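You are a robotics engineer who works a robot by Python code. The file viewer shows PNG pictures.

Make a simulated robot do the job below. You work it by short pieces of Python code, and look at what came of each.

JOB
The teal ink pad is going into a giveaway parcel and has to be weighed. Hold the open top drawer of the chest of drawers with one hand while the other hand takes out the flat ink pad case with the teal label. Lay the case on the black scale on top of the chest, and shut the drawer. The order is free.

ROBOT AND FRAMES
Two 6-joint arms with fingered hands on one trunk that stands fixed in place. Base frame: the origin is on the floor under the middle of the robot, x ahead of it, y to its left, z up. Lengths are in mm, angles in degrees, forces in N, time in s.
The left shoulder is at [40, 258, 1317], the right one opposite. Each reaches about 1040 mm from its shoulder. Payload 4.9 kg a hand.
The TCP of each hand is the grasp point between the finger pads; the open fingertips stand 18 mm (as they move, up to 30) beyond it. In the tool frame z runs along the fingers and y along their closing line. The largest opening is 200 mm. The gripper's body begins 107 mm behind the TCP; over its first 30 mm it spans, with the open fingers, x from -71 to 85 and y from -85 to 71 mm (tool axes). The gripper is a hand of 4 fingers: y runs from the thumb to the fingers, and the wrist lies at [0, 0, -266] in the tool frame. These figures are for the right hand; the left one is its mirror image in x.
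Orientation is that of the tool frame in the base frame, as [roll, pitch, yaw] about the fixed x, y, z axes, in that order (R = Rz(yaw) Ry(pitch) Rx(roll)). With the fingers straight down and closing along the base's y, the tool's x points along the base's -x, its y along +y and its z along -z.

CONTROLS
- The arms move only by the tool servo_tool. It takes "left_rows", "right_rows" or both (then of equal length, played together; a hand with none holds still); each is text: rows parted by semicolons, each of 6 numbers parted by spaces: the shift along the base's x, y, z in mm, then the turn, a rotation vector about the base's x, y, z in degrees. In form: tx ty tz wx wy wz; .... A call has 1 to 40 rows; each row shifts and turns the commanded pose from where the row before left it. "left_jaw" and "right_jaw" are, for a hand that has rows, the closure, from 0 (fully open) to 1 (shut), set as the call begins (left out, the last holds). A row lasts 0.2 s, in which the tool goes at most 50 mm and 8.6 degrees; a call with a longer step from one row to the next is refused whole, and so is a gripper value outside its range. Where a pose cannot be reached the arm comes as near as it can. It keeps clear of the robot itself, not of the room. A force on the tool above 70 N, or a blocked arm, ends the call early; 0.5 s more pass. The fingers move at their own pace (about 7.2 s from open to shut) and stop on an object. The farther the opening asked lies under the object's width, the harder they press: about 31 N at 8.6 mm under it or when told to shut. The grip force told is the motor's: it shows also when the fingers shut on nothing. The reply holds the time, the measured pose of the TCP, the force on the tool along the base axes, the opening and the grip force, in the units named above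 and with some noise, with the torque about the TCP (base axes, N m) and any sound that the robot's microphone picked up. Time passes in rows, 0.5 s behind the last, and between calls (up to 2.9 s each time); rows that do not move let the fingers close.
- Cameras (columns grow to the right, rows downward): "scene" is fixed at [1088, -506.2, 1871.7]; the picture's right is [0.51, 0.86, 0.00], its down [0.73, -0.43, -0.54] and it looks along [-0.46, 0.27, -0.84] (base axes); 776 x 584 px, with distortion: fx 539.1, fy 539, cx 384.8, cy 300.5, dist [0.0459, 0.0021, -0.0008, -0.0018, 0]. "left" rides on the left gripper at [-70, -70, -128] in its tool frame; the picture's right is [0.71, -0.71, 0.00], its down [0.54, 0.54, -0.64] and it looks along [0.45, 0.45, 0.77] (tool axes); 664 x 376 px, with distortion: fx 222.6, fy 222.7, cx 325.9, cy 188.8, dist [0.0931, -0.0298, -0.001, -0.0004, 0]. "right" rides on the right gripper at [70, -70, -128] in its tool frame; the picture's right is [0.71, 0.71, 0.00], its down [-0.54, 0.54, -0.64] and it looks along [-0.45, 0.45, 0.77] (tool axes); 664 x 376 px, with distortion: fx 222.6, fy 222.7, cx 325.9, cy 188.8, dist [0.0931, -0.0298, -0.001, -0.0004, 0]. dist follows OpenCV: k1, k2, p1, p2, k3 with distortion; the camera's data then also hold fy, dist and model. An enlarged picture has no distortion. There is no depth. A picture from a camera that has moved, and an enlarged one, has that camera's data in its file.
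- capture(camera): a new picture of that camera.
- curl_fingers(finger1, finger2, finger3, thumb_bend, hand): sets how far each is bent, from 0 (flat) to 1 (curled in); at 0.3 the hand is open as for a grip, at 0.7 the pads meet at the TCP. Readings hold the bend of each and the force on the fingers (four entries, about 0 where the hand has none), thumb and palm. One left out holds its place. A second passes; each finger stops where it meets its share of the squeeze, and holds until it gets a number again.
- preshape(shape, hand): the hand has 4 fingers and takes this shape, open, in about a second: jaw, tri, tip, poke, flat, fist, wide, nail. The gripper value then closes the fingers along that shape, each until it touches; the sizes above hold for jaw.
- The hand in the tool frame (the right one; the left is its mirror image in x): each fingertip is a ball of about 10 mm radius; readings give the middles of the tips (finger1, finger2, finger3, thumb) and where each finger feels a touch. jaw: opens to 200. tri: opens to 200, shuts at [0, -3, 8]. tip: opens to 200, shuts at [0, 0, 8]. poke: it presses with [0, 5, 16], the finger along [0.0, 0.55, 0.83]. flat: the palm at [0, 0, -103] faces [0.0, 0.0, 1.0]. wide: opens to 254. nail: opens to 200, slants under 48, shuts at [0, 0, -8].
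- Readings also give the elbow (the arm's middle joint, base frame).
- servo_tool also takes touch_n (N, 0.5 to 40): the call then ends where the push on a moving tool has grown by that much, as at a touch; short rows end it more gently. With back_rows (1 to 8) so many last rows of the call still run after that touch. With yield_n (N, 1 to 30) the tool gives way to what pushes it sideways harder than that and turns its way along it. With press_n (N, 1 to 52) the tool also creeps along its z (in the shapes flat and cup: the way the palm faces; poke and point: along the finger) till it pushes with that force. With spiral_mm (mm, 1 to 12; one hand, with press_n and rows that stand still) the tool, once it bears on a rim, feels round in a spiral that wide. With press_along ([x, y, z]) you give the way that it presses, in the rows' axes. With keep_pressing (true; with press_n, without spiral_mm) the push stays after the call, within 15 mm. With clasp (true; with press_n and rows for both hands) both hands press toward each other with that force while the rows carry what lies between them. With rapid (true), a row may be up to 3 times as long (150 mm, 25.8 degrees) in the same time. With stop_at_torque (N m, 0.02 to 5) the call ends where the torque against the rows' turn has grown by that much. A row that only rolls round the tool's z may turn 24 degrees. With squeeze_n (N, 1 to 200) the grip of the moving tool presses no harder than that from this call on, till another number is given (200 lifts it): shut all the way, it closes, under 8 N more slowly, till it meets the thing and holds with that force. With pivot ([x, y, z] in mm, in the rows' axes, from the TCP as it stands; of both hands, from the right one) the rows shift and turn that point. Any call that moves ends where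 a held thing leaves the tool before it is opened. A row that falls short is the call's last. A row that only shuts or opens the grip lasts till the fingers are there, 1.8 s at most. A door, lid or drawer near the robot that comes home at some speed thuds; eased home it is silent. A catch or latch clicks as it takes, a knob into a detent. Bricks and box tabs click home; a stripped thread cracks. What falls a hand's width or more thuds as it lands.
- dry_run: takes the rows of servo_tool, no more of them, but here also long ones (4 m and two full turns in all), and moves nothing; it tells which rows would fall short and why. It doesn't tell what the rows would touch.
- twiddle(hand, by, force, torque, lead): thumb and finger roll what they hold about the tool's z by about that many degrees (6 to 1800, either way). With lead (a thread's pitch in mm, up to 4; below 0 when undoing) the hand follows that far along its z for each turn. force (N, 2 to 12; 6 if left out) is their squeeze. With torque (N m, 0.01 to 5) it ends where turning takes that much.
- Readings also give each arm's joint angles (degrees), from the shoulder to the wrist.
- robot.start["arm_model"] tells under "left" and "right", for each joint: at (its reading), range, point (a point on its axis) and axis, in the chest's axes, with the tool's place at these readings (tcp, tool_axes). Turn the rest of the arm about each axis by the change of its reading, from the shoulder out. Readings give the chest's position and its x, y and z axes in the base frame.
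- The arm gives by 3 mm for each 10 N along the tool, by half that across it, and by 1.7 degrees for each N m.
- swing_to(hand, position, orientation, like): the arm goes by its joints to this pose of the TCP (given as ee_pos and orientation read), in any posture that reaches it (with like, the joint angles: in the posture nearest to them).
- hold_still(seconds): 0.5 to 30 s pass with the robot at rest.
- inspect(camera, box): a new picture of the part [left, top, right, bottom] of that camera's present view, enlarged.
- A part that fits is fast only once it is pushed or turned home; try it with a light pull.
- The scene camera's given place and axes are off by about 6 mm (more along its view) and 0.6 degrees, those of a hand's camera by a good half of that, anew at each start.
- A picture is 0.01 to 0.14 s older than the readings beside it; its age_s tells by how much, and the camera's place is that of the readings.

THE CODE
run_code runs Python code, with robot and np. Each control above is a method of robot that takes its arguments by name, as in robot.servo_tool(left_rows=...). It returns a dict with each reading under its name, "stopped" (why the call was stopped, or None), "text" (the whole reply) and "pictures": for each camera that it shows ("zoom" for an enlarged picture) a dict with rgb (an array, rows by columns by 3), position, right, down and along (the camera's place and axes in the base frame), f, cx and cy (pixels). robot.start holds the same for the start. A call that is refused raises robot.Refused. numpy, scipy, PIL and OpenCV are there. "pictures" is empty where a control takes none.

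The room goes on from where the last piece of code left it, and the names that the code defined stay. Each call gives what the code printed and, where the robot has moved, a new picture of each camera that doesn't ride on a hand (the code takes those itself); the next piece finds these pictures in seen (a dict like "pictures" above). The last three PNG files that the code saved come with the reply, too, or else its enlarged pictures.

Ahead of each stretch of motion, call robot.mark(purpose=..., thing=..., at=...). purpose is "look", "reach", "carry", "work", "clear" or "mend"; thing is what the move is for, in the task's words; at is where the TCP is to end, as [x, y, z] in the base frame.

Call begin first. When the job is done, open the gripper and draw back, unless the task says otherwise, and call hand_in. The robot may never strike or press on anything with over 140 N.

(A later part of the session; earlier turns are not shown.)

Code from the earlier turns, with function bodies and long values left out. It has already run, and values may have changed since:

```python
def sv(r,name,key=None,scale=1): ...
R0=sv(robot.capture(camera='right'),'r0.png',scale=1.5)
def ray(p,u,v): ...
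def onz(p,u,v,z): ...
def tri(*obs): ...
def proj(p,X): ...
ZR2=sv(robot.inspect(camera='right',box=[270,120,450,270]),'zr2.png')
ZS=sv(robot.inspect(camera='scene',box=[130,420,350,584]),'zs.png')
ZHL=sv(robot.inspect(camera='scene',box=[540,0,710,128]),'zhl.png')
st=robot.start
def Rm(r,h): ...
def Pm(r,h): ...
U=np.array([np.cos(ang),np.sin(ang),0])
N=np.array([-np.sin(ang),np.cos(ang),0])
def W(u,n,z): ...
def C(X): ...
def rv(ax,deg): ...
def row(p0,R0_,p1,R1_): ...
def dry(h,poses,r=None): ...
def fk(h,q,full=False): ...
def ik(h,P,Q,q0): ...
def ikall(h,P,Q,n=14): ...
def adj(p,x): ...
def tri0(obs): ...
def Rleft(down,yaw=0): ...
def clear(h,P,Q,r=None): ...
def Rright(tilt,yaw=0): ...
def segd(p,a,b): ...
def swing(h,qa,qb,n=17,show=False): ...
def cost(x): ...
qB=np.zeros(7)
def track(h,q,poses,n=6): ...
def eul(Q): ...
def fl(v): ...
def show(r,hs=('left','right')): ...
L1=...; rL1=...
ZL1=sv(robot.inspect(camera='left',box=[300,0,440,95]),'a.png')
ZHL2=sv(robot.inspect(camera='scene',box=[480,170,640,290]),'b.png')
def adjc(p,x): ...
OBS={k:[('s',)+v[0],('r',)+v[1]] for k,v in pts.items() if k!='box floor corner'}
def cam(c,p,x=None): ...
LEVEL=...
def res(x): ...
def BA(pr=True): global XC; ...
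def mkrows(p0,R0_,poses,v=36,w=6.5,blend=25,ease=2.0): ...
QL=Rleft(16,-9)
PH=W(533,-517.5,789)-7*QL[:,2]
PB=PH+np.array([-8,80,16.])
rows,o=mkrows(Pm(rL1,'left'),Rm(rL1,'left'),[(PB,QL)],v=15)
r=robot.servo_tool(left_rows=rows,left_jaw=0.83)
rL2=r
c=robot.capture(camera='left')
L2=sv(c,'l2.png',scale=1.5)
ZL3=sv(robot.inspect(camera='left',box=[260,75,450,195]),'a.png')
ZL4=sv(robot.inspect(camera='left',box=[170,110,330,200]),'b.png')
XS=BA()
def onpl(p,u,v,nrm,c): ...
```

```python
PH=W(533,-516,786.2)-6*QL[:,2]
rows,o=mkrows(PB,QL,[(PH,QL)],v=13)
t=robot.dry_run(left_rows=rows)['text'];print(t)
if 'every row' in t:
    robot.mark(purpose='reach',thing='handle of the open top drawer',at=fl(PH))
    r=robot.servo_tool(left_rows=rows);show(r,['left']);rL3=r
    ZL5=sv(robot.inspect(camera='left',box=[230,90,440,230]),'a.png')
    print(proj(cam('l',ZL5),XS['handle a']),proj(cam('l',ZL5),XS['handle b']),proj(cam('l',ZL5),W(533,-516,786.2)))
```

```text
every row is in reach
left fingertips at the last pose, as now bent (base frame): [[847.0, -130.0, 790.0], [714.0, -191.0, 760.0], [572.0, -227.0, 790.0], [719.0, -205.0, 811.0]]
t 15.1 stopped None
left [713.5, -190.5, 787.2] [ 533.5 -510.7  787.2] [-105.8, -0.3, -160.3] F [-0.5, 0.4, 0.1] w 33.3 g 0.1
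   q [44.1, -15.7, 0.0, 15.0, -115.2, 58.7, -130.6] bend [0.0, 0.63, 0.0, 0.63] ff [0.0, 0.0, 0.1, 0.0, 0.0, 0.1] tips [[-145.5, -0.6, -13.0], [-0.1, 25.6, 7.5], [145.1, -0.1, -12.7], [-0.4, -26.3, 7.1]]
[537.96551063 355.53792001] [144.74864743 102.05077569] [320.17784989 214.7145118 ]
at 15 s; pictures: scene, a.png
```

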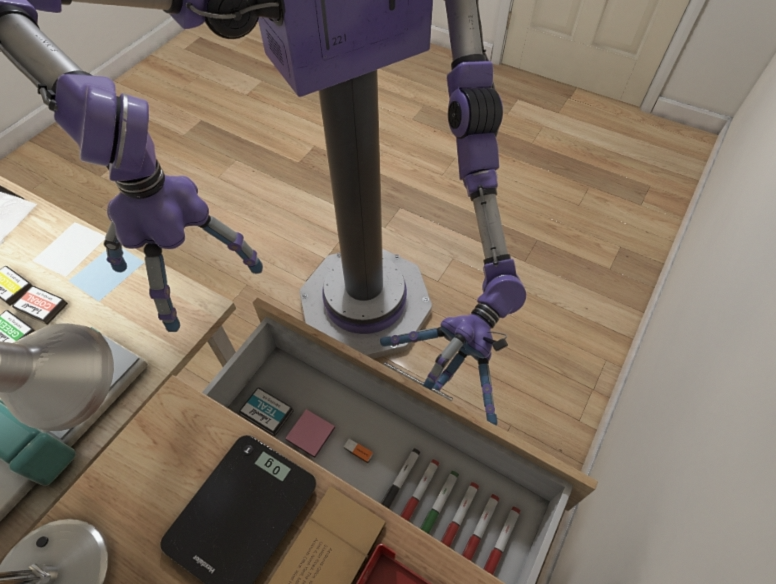

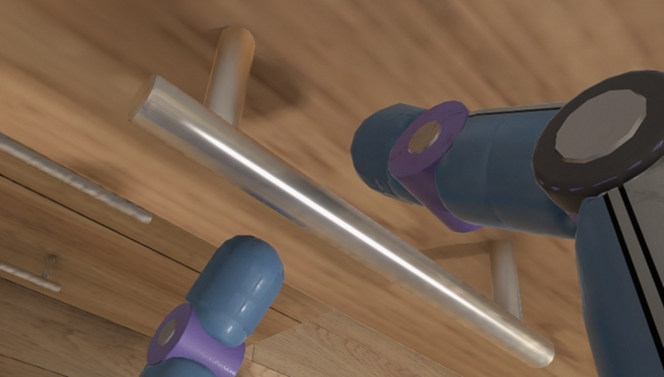

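```python
robot.mark(purpose='work',thing='hold the open top drawer by its handle',at=fl(PH))
r=robot.servo_tool(left_rows='0 0 0 0 0 0',left_jaw=1.0,squeeze_n=18);print(r['text']);rL4=r
ZL6=sv(robot.inspect(camera='left',box=[230,90,440,230]),'a.png')
```

```text
clock: 17.0
left_ee_pos: [713.1, -191.0, 787.0]
left_orientation: [-105.8, -0.3, -160.3]
left_force: [2.2, -2.9, 0.7]
left_mean force: [0.59, -0.9, 0.33]
left_torque: [-0.04, 0.03, 0.0]
left_width: 7.3
left_gripper_force: 18.0
left_shape: tip
left_bend: [0.14, 0.7, 0.14, 0.68]
left_finger forces: [0.1, 15.6, 0.1, 0.1, 15.7, 0.1]
left_fingertips: [[-131.2, -0.4, -0.8], [-0.6, 10.0, 8.2], [131.3, -0.3, -1.6], [-0.8, -13.7, 8.3]]
left_touch: [-, [-0.7, 4.3, 7.4], -, [-0.4, -6.9, 8.6]]
left_joint angles: [44.1, -15.8, 0.0, 14.9, -115.2, 58.6, -130.6]
left_elbow: [316.0, 155.1, 1082.4]
right_ee_pos: [464.3, -527.2, 1165.4]
right_orientation: [180.0, 0.0, 149.0]
right_force: [1.0, 0.4, 0.4]
right_mean force: [-0.02, 0.03, 0.08]
right_torque: [0.01, 0.02, 0.0]
right_width: 200.0
right_gripper_force: 0.0
right_shape: jaw
right_bend: [0.3, 0.3, 0.3, 0.3]
right_finger forces: [0.1, 0.1, 0.0, 0.1, 0.0, 0.1]
right_fingertips: [[109.2, -0.3, 8.4], [-0.8, 109.1, 8.1], [-109.3, -0.1, 7.7], [-0.4, -110.3, 7.8]]
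right_joint angles: [-0.1, 113.0, 0.0, 106.3, -99.0, 100.7, 104.8]
right_elbow: [72.2, -602.9, 1459.9]
left joints allow a turn about the tool's z of: [40.0, -310.0]
chest position: [-0.2, 1.7, 1317.1]
chest axes: [[1.0, -0.0001, -0.0001], [0.0001, 1.0, 0.0001], [0.0001, -0.0001, 1.0]]
at 17 s; pictures: scene, a.png
```

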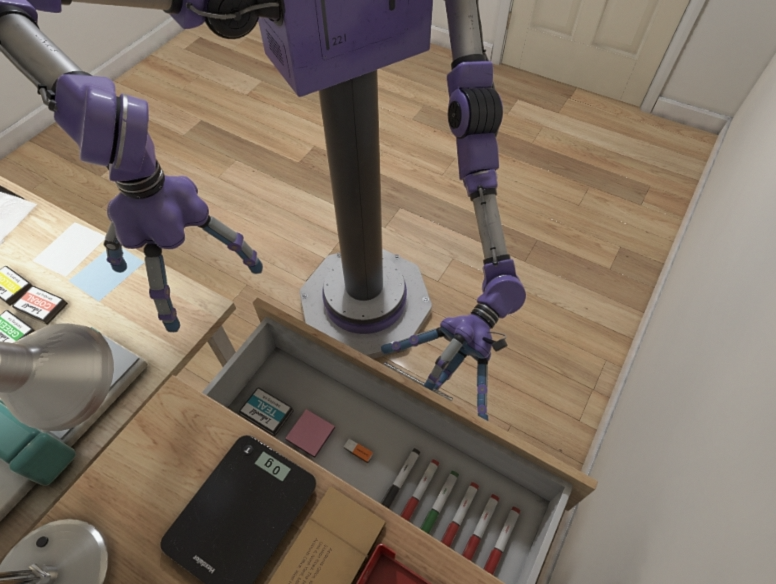

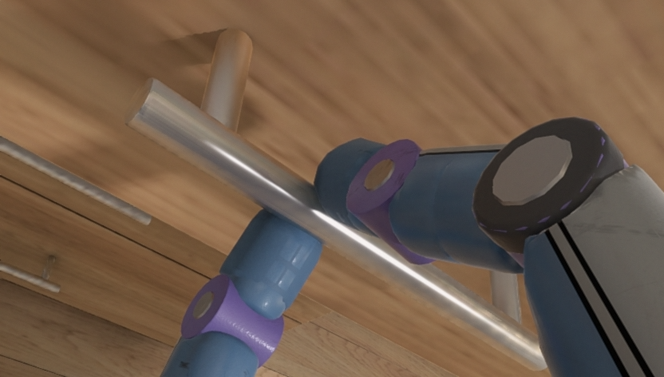

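```python
CASE=W(243.5,-729,738);Rg=Rright(19);G=CASE-8*Rg[:,2]
PBr,QBr=fk('right',qB)
robot.mark(purpose='reach',thing='ink pad case with the teal label',at=fl(G))
r=robot.curl_fingers(finger1=0.48,finger2=0.48,finger3=0.48,thumb_bend=1.0,hand='right');show(r,['right'])
r=robot.swing_to(hand='right',position=fl(PBr),orientation=eul(QBr),like=fl(qB));show(r);rR1=r
R1=sv(robot.capture(camera='right'),'r1.png',scale=1.5)
ZH3=sv(robot.inspect(camera='scene',box=[140,220,380,400]),'a.png')
```

```text
t 18.3 stopped None
right [464.3, -527.2, 1165.5] [ 152.9 -685.7 1165.5] [180.0, 0.0, 149.0] F [0.2, 0.1, 0.6] w 62.5 g 0.1
   q [-0.1, 113.0, 0.0, 106.3, -99.0, 100.7, 104.8] bend [0.43, 0.43, 0.43, 0.66] ff [0.1, 0.0, 0.0, 0.1, 0.0, 0.0] tips [[74.3, 0.0, 12.1], [-0.4, 74.9, 12.4], [-75.6, 0.1, 11.8], [-1.4, -4.2, -7.2]]
t 23.1 stopped None
left [713.0, -191.0, 787.0] [ 532.8 -510.9  787. ] [-105.8, -0.3, -160.3] F [2.8, -2.9, -0.4] w 7.3 g 18.1
   q [44.2, -15.8, 0.0, 14.7, -115.1, 58.6, -130.7] bend [0.26, 0.7, 0.26, 0.68] ff [0.0, 15.6, 0.0, 0.0, 15.8, 0.1] tips [[-115.3, 0.1, 6.7], [-0.6, 10.0, 8.2], [116.4, 0.5, 7.6], [-0.8, -13.7, 8.3]]
right [604.1, -412.7, 986.0] [ 330.6 -652.7  986. ] [121.7, -51.2, 67.4] F [-0.7, -0.6, -0.3] w 78.0 g 0.2
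   q [-24.9, 61.9, 0.0, 122.0, -0.1, -31.2, 131.4] bend [0.48, 0.48, 0.48, 0.99] ff [0.0, 0.0, 0.0, 0.1, 0.0, 0.0] tips [[65.0, -0.3, 7.5], [0.1, 64.5, 7.7], [-65.1, 0.0, 8.5], [-0.8, 35.7, -49.2]]
at 23 s; pictures: scene, r1.png, a.png
```

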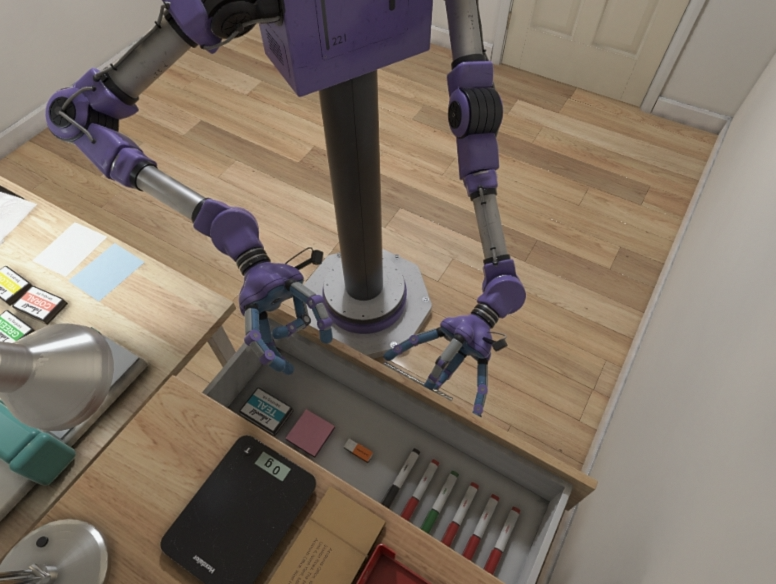

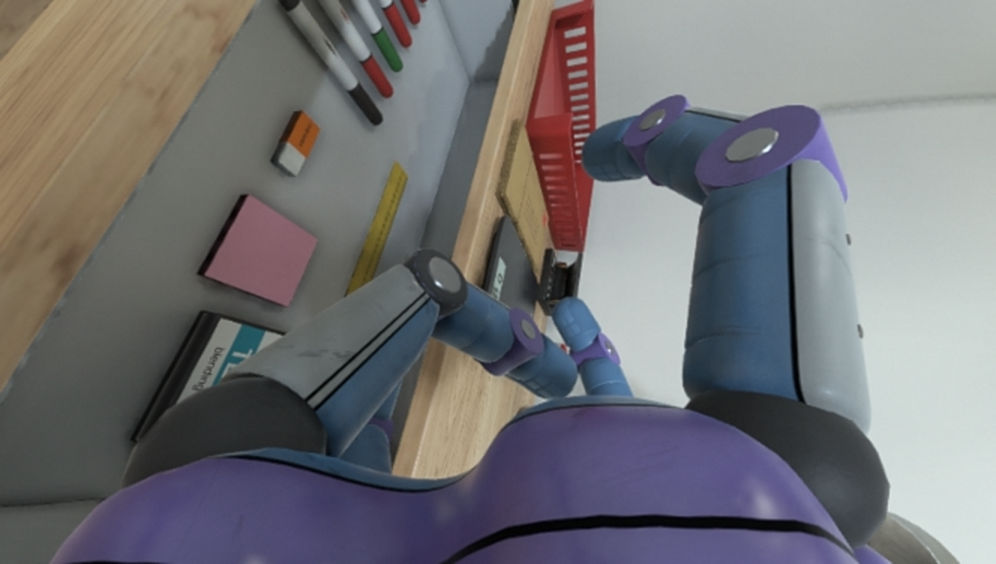

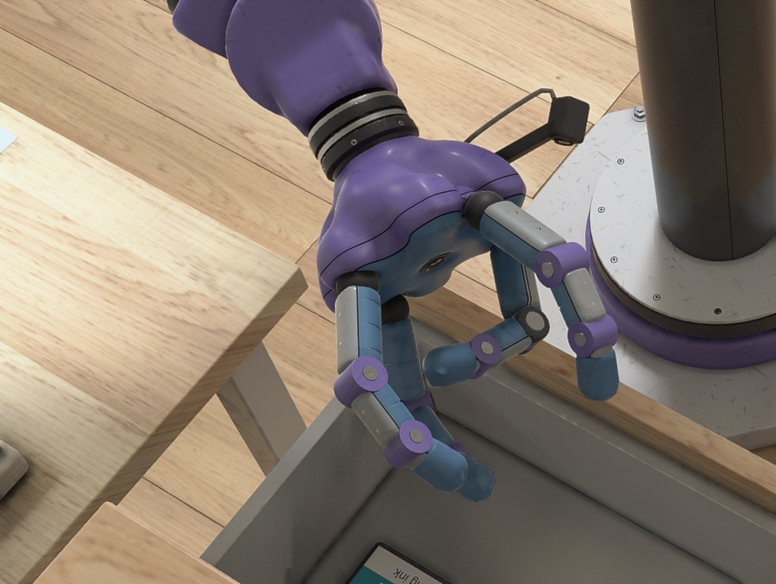

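```python
def toolpl(p,r,h,u,v,axis,c):
    o,d=ray(p,u,v);R=Rm(r,h);o=R.T@(o-Pm(r,h));d=R.T@d;return (o+d*(c-o[axis])/d[axis]).round(1)
for c_ in(-11,-13,-15):
    print(c_,'f1 .48 mid',toolpl(cam('r',R1),rR1,'right',752/1.5,145/1.5,1,c_),'dist',toolpl(cam('r',R1),rR1,'right',652/1.5,120/1.5,1,c_),'edge',toolpl(cam('r',R1),rR1,'right',822/1.5,122/1.5,1,c_),
      'f1 .3 mid',toolpl(cam('r',R0),st,'right',790/1.5,130/1.5,1,c_),'th mid',toolpl(cam('r',R1),rR1,'right',443/1.5,277/1.5,0,-c_),toolpl(cam('r',R1),rR1,'right',529/1.5,331/1.5,0,-c_))
    print('  left .63',toolpl(cam('l',L2),rL2,'left',651/1.5,204/1.5,0,c_),toolpl(cam('l',L2),rL2,'left',553/1.5,213/1.5,0,c_))
ZR3=sv(robot.inspect(camera='right',box=[60,110,260,310]),'a.png',scale=1.5)
ZR4=sv(robot.inspect(camera='right',box=[280,120,400,220]),'b.png',scale=1.5)
ZC2=sv(robot.inspect(camera='scene',box=[195,350,345,463]),'c.png')
```

```text
-11 f1 .48 mid [ 91.7 -11.  -53.2] dist [ 84.5 -11.  -13.3] edge [100.3 -11.  -59.5] f1 .3 mid [ 96.8 -11.  -54.4] th mid [ 11.  -32.1 -46.7] [ 11.   11.3 -42.6]
  left .63 [-11.  -66.4 -48.7] [-11.  -40.7 -19.5]
-13 f1 .48 mid [ 91.  -13.  -55.8] dist [ 84.  -13.  -17.2] edge [ 99.3 -13.  -61.9] f1 .3 mid [ 95.8 -13.  -56.9] th mid [ 13.  -33.4 -49.5] [ 13.    8.5 -45.6]
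  left .63 [-13.  -66.4 -51.4] [-13.  -41.6 -23.3]
-15 f1 .48 mid [ 90.2 -15.  -58.4] dist [ 83.5 -15.  -21.2] edge [ 98.3 -15.  -64.3] f1 .3 mid [ 94.9 -15.  -59.4] th mid [ 15.  -34.7 -52.4] [ 15.    5.7 -48.6]
  left .63 [-15.  -66.4 -54.2] [-15.  -42.5 -27.1]
at 23 s; pictures: a.png, b.png, c.png
```

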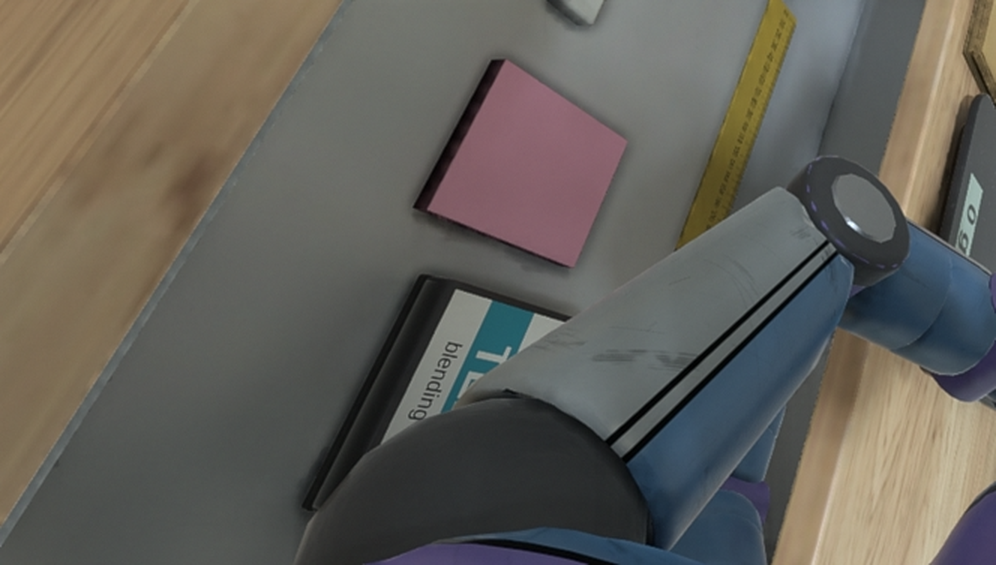

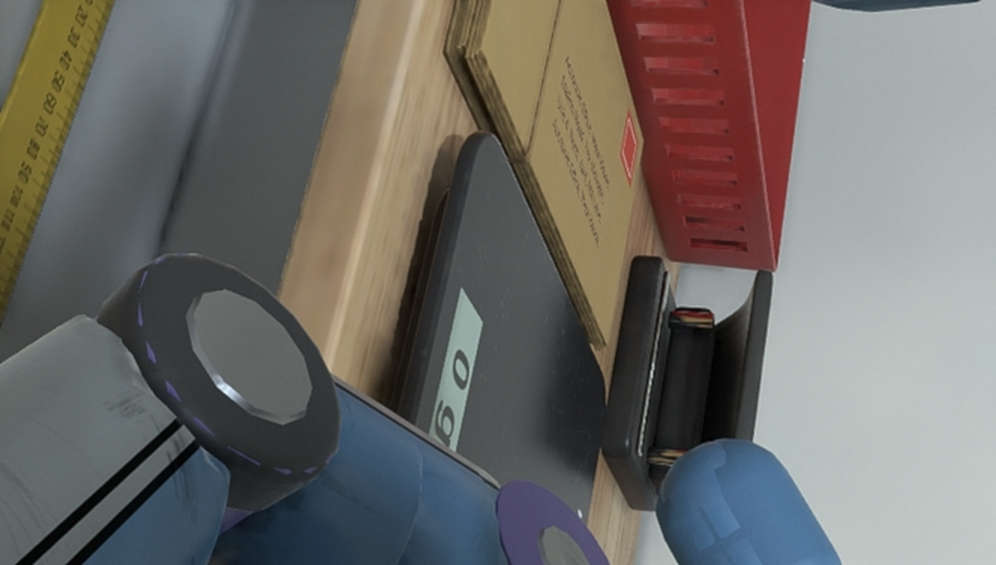

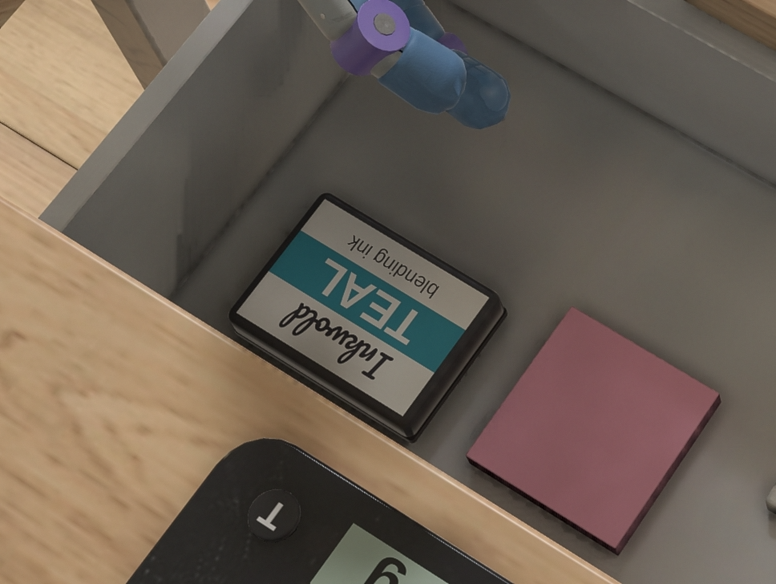

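```python
def toolcam(p,r,h):
    R=Rm(r,h);q=dict(p);q['position']=R.T@(p['position']-Pm(r,h))
    for k in('right','down','along'): q[k]=R.T@p[k]
    return q
print('cam box',tri((toolcam(cam('s',ZHL),st,'left'),463,171),(toolcam(cam('s',ZHL2),rL1,'left'),667,149)))
for Z,r_,h,X in((ZHL,st,'left',[-70,-70,-128]),(ZHL2,rL1,'left',[-70,-70,-128]),(ZH3,rR1,'right',[70,-70,-128])):
    t=toolcam(cam('s',Z),r_,h);X=np.array(X,float);b=np.array([np.sign(X[0])*.45,-.45,-.77])
    print([proj(t,X+k*b).round(0) for k in(0,10,20,30,40)],'mm/px',((X-t['position'])@t['along']/t['f']).round(3))
for t in rR1['right_fingertips']: print(proj(toolcam(cam('s',ZH3),rR1,'right'),t).round(0))
# new points after the left hand took hold
OBS['2label b']=[('s',ZC2,489,296),('r',ZR3,456/1.5,289/1.5)]
OBS['2teal b1']=[('s',ZC2,466,331),('r',ZR3,492/1.5,300/1.5)]
OBS['2teal b2']=[('s',ZC2,435,373),('r',ZR3,535/1.5,312/1.5)]
OBS['2pink a']=[('s',ZC2,573,307),('r',ZR3,427/1.5,209/1.5)]
OBS['2pink b']=[('s',ZC2,720,395),('r',ZR3,505/1.5,59/1.5)]
OBS['2pink c']=[('s',ZC2,617,548),('r',ZR3,627/1.5,141/1.5)]
OBS['2pink d']=[('s',ZC2,468,456),('r',ZR3,574/1.5,266/1.5)]
LEVEL.append(['2pink a','2pink b','2pink c','2pink d','pink a','pink b','pink c','pink d']);LEVEL.append(['2label b','2teal b1','2teal b2','label b','label c'])
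OBS['disp b']=[('s',ZS,564,178),('r',ZR2,174,229),('r',ZR4,462/1.5,288/1.5)]
OBS['disp c']=[('s',ZS,537,222),('r',ZR2,150,235),('r',ZR4,483/1.5,322/1.5)]
XS=BA()
zc=XS['2label b'][2]
for px in((326,199),(489,296),(404,416),(238,313)): print('label now',C(onz(cam('s',ZC2),*px,zc)))
for px in((423,274),(303,508),(414,207),(492,60)): print('bottom',[C(onz(cam('r',ZR3),px[0]/1.5,px[1]/1.5,z)) for z in(722,726,730)])
print('wall inner top',[C(onz(cam('s',ZC2),*px,XS['box inner corner'][2])) for px in((63,233),(250,0),(42,217))])
print('chest edge',[C(onz(cam('s',ZC2),*px,XS['chest corner'][2])) for px in((0,195),(575,581))])
```

```text
cam box (array([ -76.5,  -76.8, -140.3]), [0.1, 0.1])
[array([452., 187.]), array([459., 178.]), array([467., 168.]), array([474., 158.]), array([482., 148.])] mm/px 0.39
[array([634., 172.]), array([656., 158.]), array([677., 143.]), array([699., 129.]), array([722., 114.])] mm/px 0.403
[array([565., 146.]), array([567., 129.]), array([570., 113.]), array([573.,  97.]), array([576.,  81.])] mm/px 0.584
[595. 380.]
[447. 468.]
[475. 482.]
[435. 364.]
[-2.05  2.21  6.56  0.43 -0.8  -0.03 -0.72  1.63 -3.24 -0.57  0.32  0.04  0.6  -3.71  1.92 -0.37 -0.23 -0.19] 16.8
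label a [ 512.9 -516.8  752.3] [ 200.5 -700.   752.3] [0.4, 0.4]
label b [ 589.9 -474.3  753.2] [ 288.4 -699.8  753.2] [0.1, 0.1]
label c [ 619.3 -526.4  752.7] [ 289.1 -759.6  752.7] [0.2, 0.2]
label d [ 542.3 -569.4  752.1] [ 200.9 -760.2  752.1] [0.4, 0.4]
pink a [ 606.6 -444.8  740.3] [ 317.3 -682.   740.3] [0.6, 0.6]
pink d [ 642.4 -509.9  739.4] [ 317.3 -756.3  739.4] [0.0, 0.0]
pink b [ 672.2 -408.8  739.7] [ 392.1 -682.1  739.7] [0.1, 0.1]
pink c [ 707.5 -474.6  738.3] [ 391.3 -756.7  738.3] [0.9, 0.9]
chest corner [ 474.1 -647.2  891. ] [ 103.7 -795.5  891. ] [1.6, 1.6]
front outer corner [ 370.9 -432.5  869.5] [ 116.7 -557.7  869.5] [0.1, 0.1]
front inner corner [ 379.9 -447.1  870.3] [ 117.5 -574.8  870.3] [0.5, 0.5]
box inner corner [ 423.5 -437.5  840.8] [ 160.3 -587.4  840.8] [0.1, 0.1]
handle a [ 618.  -252.3  788.6] [ 420.  -518.8  788.6] [0.4, 0.5, 0.3, 0.6]
handle b [ 764.2 -170.6  790.7] [ 587.5 -517.7  790.7] [0.9, 1.0, 0.6, 0.8]
T [ 699.  -575.9  920.6] [ 335.1 -841.4  920.6] [0.0, 0.0]
disp a [ 716.  -553.1  918. ] [ 361.  -829.6  918. ] [0.1, 0.1]
disp b [ 767.2 -524.3  920.4] [ 419.7 -829.   920.4] [0.4, 0.8, 0.7]
disp d [ 727.3 -574.1  919.7] [ 360.8 -853.5  919.7] [0.5, 0.5]
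black pen [ 806.  -284.2  744.4] [ 569.4 -637.3  744.4] [0.5, 0.5]
red pen [1001.7 -175.8  744.4] [ 793.1 -636.6  744.4] [0.4, 0.4]
env [ 922.3 -424.3  914.2] [ 603.8 -816.1  914.2] [0.5, 0.5]
post b foot [ 766.7 -214.2  789.2] [ 568.7 -557.1  789.2] [0.8, 0.8]
h2 a [ 736.  -450.2  418.1] [ 428.1 -749.1  418.1] [0.2, 0.2]
h2 b [ 876.8 -370.6  419.5] [ 589.8 -747.2  419.5] [0.7, 0.7]
h3 a [ 734.4 -443.3  217.7] [ 430.  -742.3  217.7] [0.5, 0.5]
h3 b [ 877.  -368.3  211.9] [ 591.1 -745.2  211.9] [1.2, 1.2]
2label b [ 589.3 -473.8  753. ] [ 288.2 -699.1  753. ] [0.0, 0.0]
2teal b1 [ 597.9 -488.8  751.9] [ 288.5 -716.4  751.9] [0.3, 0.3]
2teal b2 [ 608.6 -507.4  752.7] [ 288.9 -737.8  752.7] [0.2, 0.2]
2pink a [ 605.9 -444.6  739.8] [ 316.8 -681.5  739.8] [0.1, 0.1]
2pink b [ 672.2 -407.8  740. ] [ 392.6 -681.2  740. ] [0.2, 0.2]
2pink c [ 708.6 -473.8  740.9] [ 392.7 -756.6  740.9] [0.3, 0.3]
2pink d [ 643.1 -510.3  740.9] [ 317.7 -757.   740.9] [0.3, 0.3]
disp c [ 779.9 -545.1  920.6] [ 420.8 -853.4  920.6] [1.0, 0.6, 0.5]
label now [ 201.2 -699.7  753. ]
label now [ 288.1 -699.   753. ]
label now [ 289.4 -759.2  753. ]
label now [ 201.9 -759.6  753. ]
bottom [array([ 292.5, -702.6,  722. ]), array([ 292.2, -700.2,  726. ]), array([ 291.8, -697.9,  730. ])]
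bottom [array([ 193.6, -702.4,  722. ]), array([ 194.5, -700.1,  726. ]), array([ 195.4, -697.7,  730. ])]
bottom [array([ 318.4, -686.3,  722. ]), array([ 317.7, -684.2,  726. ]), array([ 317.1, -682. ,  730. ])]
bottom [array([ 396.1, -686. ,  722. ]), array([ 394.5, -683.9,  726. ]), array([ 392.9, -681.8,  730. ])]
wall inner top [array([ 161. , -785.7,  840.8]), array([ 158.2, -666.8,  840.8]), array([ 149.3, -784.9,  840.8])]
chest edge [array([ 156.9, -795.2,  891. ]), array([ 429. , -801.6,  891. ])]
at 23 s; pictures: none, as the robot has not moved
```

```python
FB=[0.3,0.34,0.48,0.63,0.7,1.0]
FM=np.array([(96,-56),(99,-58),(91,-55),(66.4,-50),(54,-47),(33,-49)]);FD=np.array([(108,-21),(105,-21),(84,-16),(42,-20),(26,-18),(-9,-45)]);FT=np.array([(110,8),(100,8),(65,8),(27.5,8),(10,8),(-35.7,-49)])
def handpts(b):
    out=[]
    for i,(d,bb) in enumerate(zip(((1,0),(0,1),(-1,0),(0,-1)),b)):
        J=[np.array([55,-112.])]+[np.array([np.interp(bb,FB,A[:,0]),np.interp(bb,FB,A[:,1])]) for A in(FM,FD,FT)]
        rad=[13,14.5,13,10]
        for k in range(3):
            for s_ in np.linspace(0,1,6):
                j=J[k]*(1-s_)+J[k+1]*s_;rr=rad[k] if s_==0 else rad[k+1] if s_==1 else 11 if k<2 else 10
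                out.append((d[0]*j[0],d[1]*j[0],j[1],rr,i+1))
    for a in range(0,360,30):
        for z in(-120,-140): out.append((57*np.cos(np.radians(a)),57*np.sin(np.radians(a)),z,17,5))
    out+= [(76.5,-76.8,-140.3,21,6),(0,0,-190,45,7),(0,0,-266,70,7)]
    return np.array(out)
BOX={'top':(103,905,-1250,-796,870,890),'panel':(116,892,-574.5,-556.5,680,869),'fwall':(148,860,-587,-574,720,840),'swall':(148,160,-950,-574,720,840),'pink':(317,393,-757,-681,728,739),'case':(195,295,-766,-693,728,751),'scale':(305,472,-1037,-812,890,919),'env':(480,604,-1050,-815,890,913),'basket':(620,860,-1100,-825,890,965)}
def clr(P,Q,b,skip=(),top=4):
    hp=handpts(b);X=P+hp[:,:3]@Q.T;X=np.column_stack([X@U,X@N,X[:,2]]);o=[]
    for k,B in BOX.items():
        if k in skip: continue
        lo=np.array(B[::2]);hi=np.array(B[1::2]);d=np.linalg.norm(np.maximum(0,np.maximum(lo-X,X-hi)),axis=1)-hp[:,3];i=d.argmin();o.append((round(float(d[i]),1),k,int(hp[i,4])))
    return sorted(o)[:top]
bG=[0.655,0.53,0.3,1.0];OFF=np.array([-44.5,0,8])
def gpose(dn,dz,tilt,yaw,du=0,c=(245,-730,741.5)):
    Q=Rright(tilt,yaw);return W(c[0]+du,c[1]+dn,c[2]+dz)-Q@OFF,Q
for a in ((0,0,20,-6),(3,12,20,-6),(10,22,20,-7),(19,32,20,-8),(27,45,20,-8),(32,60,20,-8),(34,80,20,-8),(36,110,20,-8)):
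    print(a,clr(*gpose(*a),bG,top=6))
PP,QP=gpose(36,110,20,-8,du=4)
rows,o=mkrows(Pm(rR1,'right'),Rm(rR1,'right'),[(PP,QP)],w=5)
for P,Q in o[::2]: print(C(P),clr(P,Q,bG,top=3))
track('right',np.array(rR1['right_joint angles']),[(PP,QP),gpose(0,0,20,-6)],n=4)
print(robot.dry_run(right_rows=rows+';'+row(PP,QP,*gpose(0,0,20,-6)))['text'])
```

```text
(0, 0, 20, -6) [(-2.9, 'pink', 1), (4.0, 'case', 3), (9.9, 'swall', 3), (15.5, 'fwall', 6), (22.6, 'top', 2), (24.9, 'panel', 6)]
(3, 12, 20, -6) [(5.3, 'case', 3), (5.9, 'pink', 1), (9.9, 'swall', 3), (16.4, 'top', 2), (19.4, 'fwall', 6), (21.9, 'panel', 6)]
(10, 22, 20, -7) [(9.5, 'case', 3), (10.0, 'swall', 3), (10.5, 'top', 2), (15.4, 'pink', 1), (18.0, 'panel', 6), (23.8, 'fwall', 6)]
(19, 32, 20, -8) [(10.1, 'swall', 3), (10.4, 'top', 2), (15.2, 'panel', 6), (17.0, 'case', 3), (25.2, 'pink', 1), (29.4, 'fwall', 6)]
(27, 45, 20, -8) [(10.1, 'swall', 3), (16.0, 'top', 2), (17.7, 'panel', 6), (28.5, 'case', 3), (36.9, 'fwall', 5), (38.0, 'pink', 1)]
(32, 60, 20, -8) [(10.1, 'swall', 3), (21.0, 'top', 2), (28.3, 'panel', 6), (42.3, 'scale', 2), (42.7, 'case', 1), (43.6, 'fwall', 4)]
(34, 80, 20, -8) [(10.1, 'swall', 3), (24.3, 'top', 2), (44.1, 'scale', 2), (44.8, 'panel', 5), (54.8, 'fwall', 4), (62.1, 'case', 1)]
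(36, 110, 20, -8) [(13.2, 'swall', 3), (27.3, 'top', 2), (47.2, 'scale', 2), (63.4, 'panel', 4), (68.5, 'fwall', 4), (91.6, 'case', 1)]
[ 330.6 -652.7  986. ] [(87.3, 'top', 3), (88.8, 'panel', 5), (102.9, 'swall', 3)]
[ 327.9 -655.9  976.9] [(87.8, 'top', 3), (89.6, 'panel', 5), (96.7, 'swall', 3)]
[ 322.6 -662.3  958.8] [(80.3, 'swall', 3), (89.7, 'top', 3), (89.9, 'panel', 3)]
[ 317.3 -668.7  940.6] [(65.5, 'swall', 3), (83.3, 'panel', 4), (92.0, 'top', 3)]
[ 312.  -675.1  922.5] [(53.9, 'swall', 3), (75.6, 'panel', 4), (76.8, 'top', 2)]
[ 306.7 -681.5  904.4] [(40.2, 'swall', 3), (60.4, 'top', 2), (68.7, 'scale', 2)]
[ 301.4 -687.9  886.2] [(28.7, 'swall', 3), (47.7, 'top', 2), (56.7, 'scale', 2)]
[ 296.1 -694.3  868.1] [(20.0, 'swall', 3), (34.4, 'top', 2), (49.0, 'scale', 2)]
[ 293.4 -697.5  859. ] [(16.7, 'swall', 3), (27.3, 'top', 2), (45.7, 'scale', 2)]
    [-16.  53.   0. 122.  32. -56. 110.] 0.0 [ 322.  -663.1  954. ] lamp 407 margin 49.0
    [ -4.  39.   0. 117.  45. -86. 104.] 0.0 [ 312.5 -674.6  922.4] lamp 400 margin 39.3
    [   8.   27.    0.  108.   48. -112.  107.] 0.0 [ 303.  -686.   890.7] lamp 386 margin 31.6
    [  18.   20.    0.   94.   48. -130.  112.] 0.0 [ 293.4 -697.5  859. ] lamp 374 margin 27.5
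    [  17.   20.    0.   90.   44. -124.  107.] 0.0 [ 292.5 -706.1  831.5] lamp 379 margin 27.3
    [  17.   20.    0.   87.   40. -117.  103.] 0.0 [ 291.5 -714.7  804. ] lamp 386 margin 27.1
    [  17.   20.    0.   83.   37. -111.  100.] 0.0 [ 290.5 -723.3  776.5] lamp 394 margin 27.0
    [  17.   19.    0.   78.   34. -105.   96.] 0.0 [ 289.5 -731.9  749. ] lamp 405 margin 26.9
every row is in reach
right fingertips at the last pose, as now bent (base frame): [[667.0, -479.0, 740.0], [631.0, -560.0, 762.0], [548.0, -529.0, 740.0], [613.0, -516.0, 806.0]]
at 23 s; pictures: scene
```

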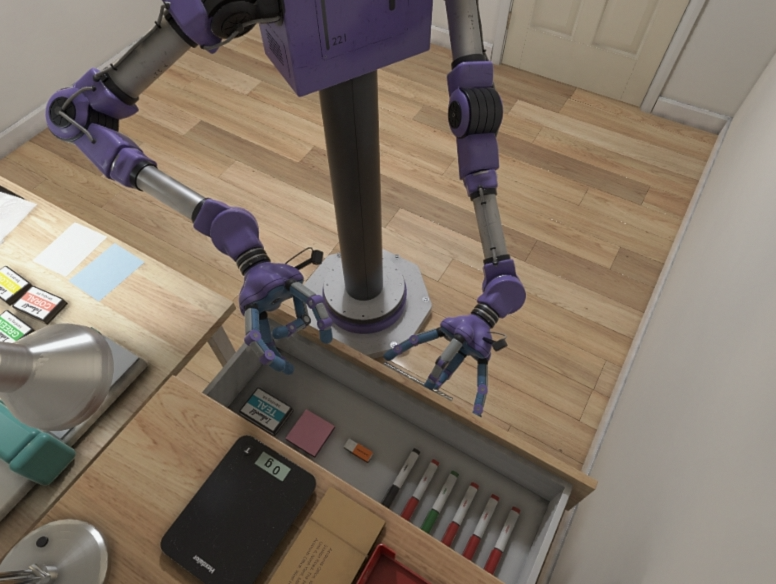

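```python
bG=[0.655,0.53,0.3,1.0]
robot.mark(purpose='reach',thing='ink pad case with the teal label',at=fl(gpose(0,0,20,-6)[0]))
r=robot.curl_fingers(finger1=bG[0],finger2=bG[1],finger3=bG[2],hand='right');show(r,['right'])
r=robot.servo_tool(right_rows=rows,squeeze_n=14);show(r);rR2=r
R2=sv(robot.capture(camera='right'),'r2.png',scale=1.5)
ZH4=sv(robot.inspect(camera='scene',box=[180,280,380,450]),'a.png')
```

```text
t 24.3 stopped None
right [604.2, -412.7, 986.1] [ 330.6 -652.7  986.1] [121.7, -51.2, 67.4] F [0.2, 0.9, 0.4] w 60.8 g 0.1
   q [-24.9, 62.0, 0.0, 122.0, 0.0, -31.2, 131.3] bend [0.6, 0.53, 0.35, 0.99] ff [0.0, 0.1, 0.0, 0.0, 0.0, 0.0] tips [[32.2, 0.3, 11.4], [0.4, 51.7, 7.7], [-98.4, 0.1, 10.6], [-0.8, 35.7, -49.2]]
t 28.1 stopped None
left [713.1, -190.9, 787.0] [ 532.9 -510.8  787. ] [-105.8, -0.3, -160.3] F [2.4, -2.8, 0.1] w 7.3 g 17.6
   q [44.2, -15.8, 0.0, 14.7, -115.1, 58.6, -130.8] bend [0.26, 0.7, 0.26, 0.68] ff [0.0, 15.6, 0.0, 0.0, 16.2, 0.0] tips [[-115.3, 0.1, 6.7], [-0.6, 10.0, 8.2], [116.4, 0.5, 7.6], [-0.8, -13.7, 8.3]]
right [592.4, -468.7, 857.4] [ 293.3 -696.1  857.4] [160.3, 0.0, 21.0] F [-0.4, 0.4, -0.9] w 55.1 g 0.0
   q [17.8, 19.5, 0.0, 93.8, 48.0, -130.4, 111.8] bend [0.65, 0.53, 0.3, 1.0] ff [0.0, 0.1, 0.1, 0.0, 0.0, 0.0] tips [[22.8, 1.0, 9.2], [0.4, 51.7, 7.7], [-109.9, -0.5, 8.2], [-0.2, 34.9, -48.3]]
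at 28 s; pictures: scene, r2.png, a.png
```

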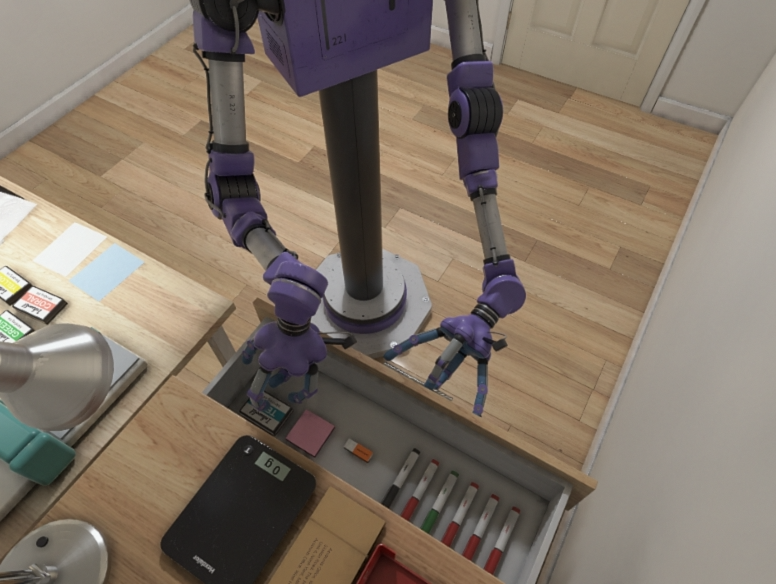

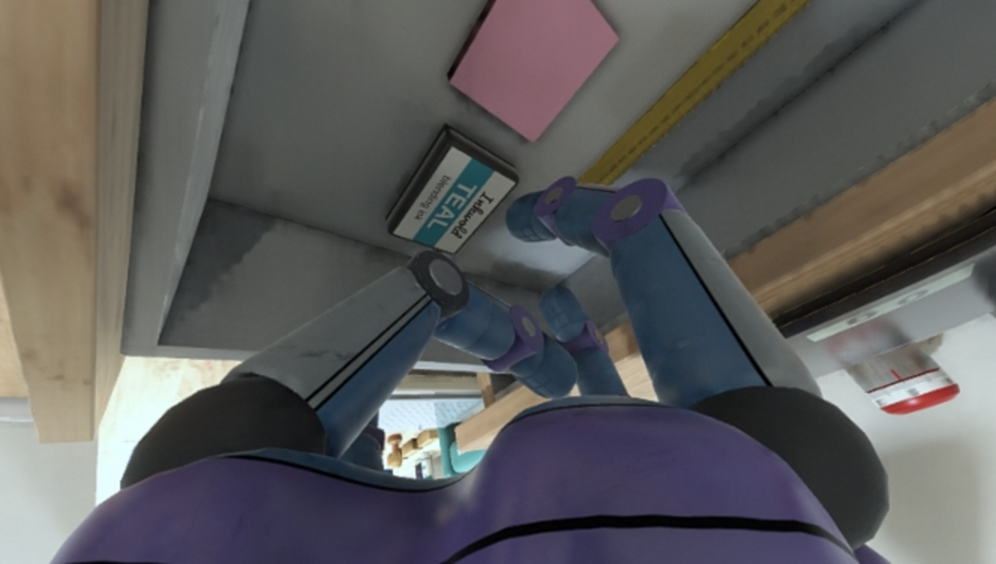

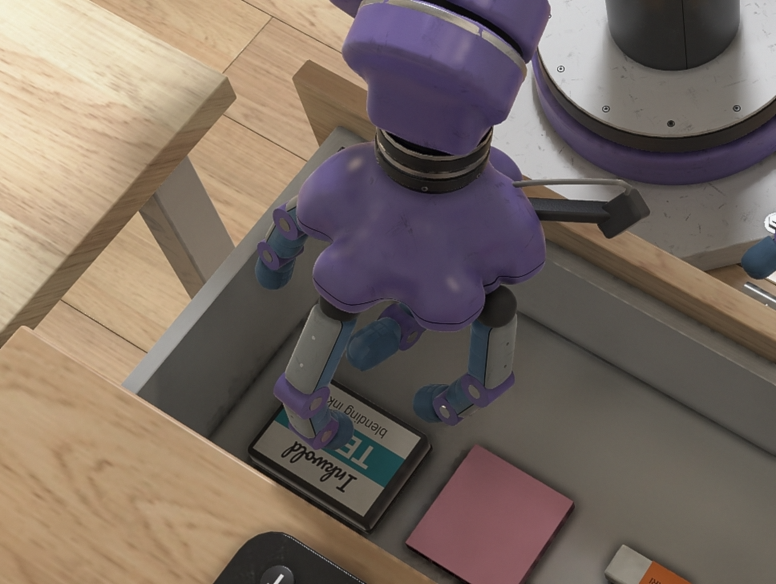

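```python
ZR5=sv(robot.inspect(camera='right',box=[230,40,400,180]),'a.png',scale=2)
ZR6=sv(robot.inspect(camera='right',box=[300,110,440,230]),'b.png',scale=2)
ZR7=sv(robot.inspect(camera='right',box=[10,120,230,310]),'c.png',scale=2)
for k in('label a','2label b','label c','label d','2pink a','2pink d'): print(k,(2*proj(cam('r',ZR5),XS[k])).round(0))
for t in rR2['right_fingertips']: print((2*proj(toolcam(cam('r',ZR6),rR2,'right'),t)).round(0),proj(toolcam(cam('s',ZH4),rR2,'right'),t).round(0))
```

```text
label a [357. 625.]
2label b [569. 315.]
label c [807. 440.]
label d [581. 694.]
2pink a [562.  88.]
2pink d [872. 296.]
[525. 253.] [428. 403.]
[647. 585.] [337. 427.]
[-120.  774.] [274. 273.]
[619. 890.] [364. 349.]
at 28 s; pictures: a.png, b.png, c.png
```

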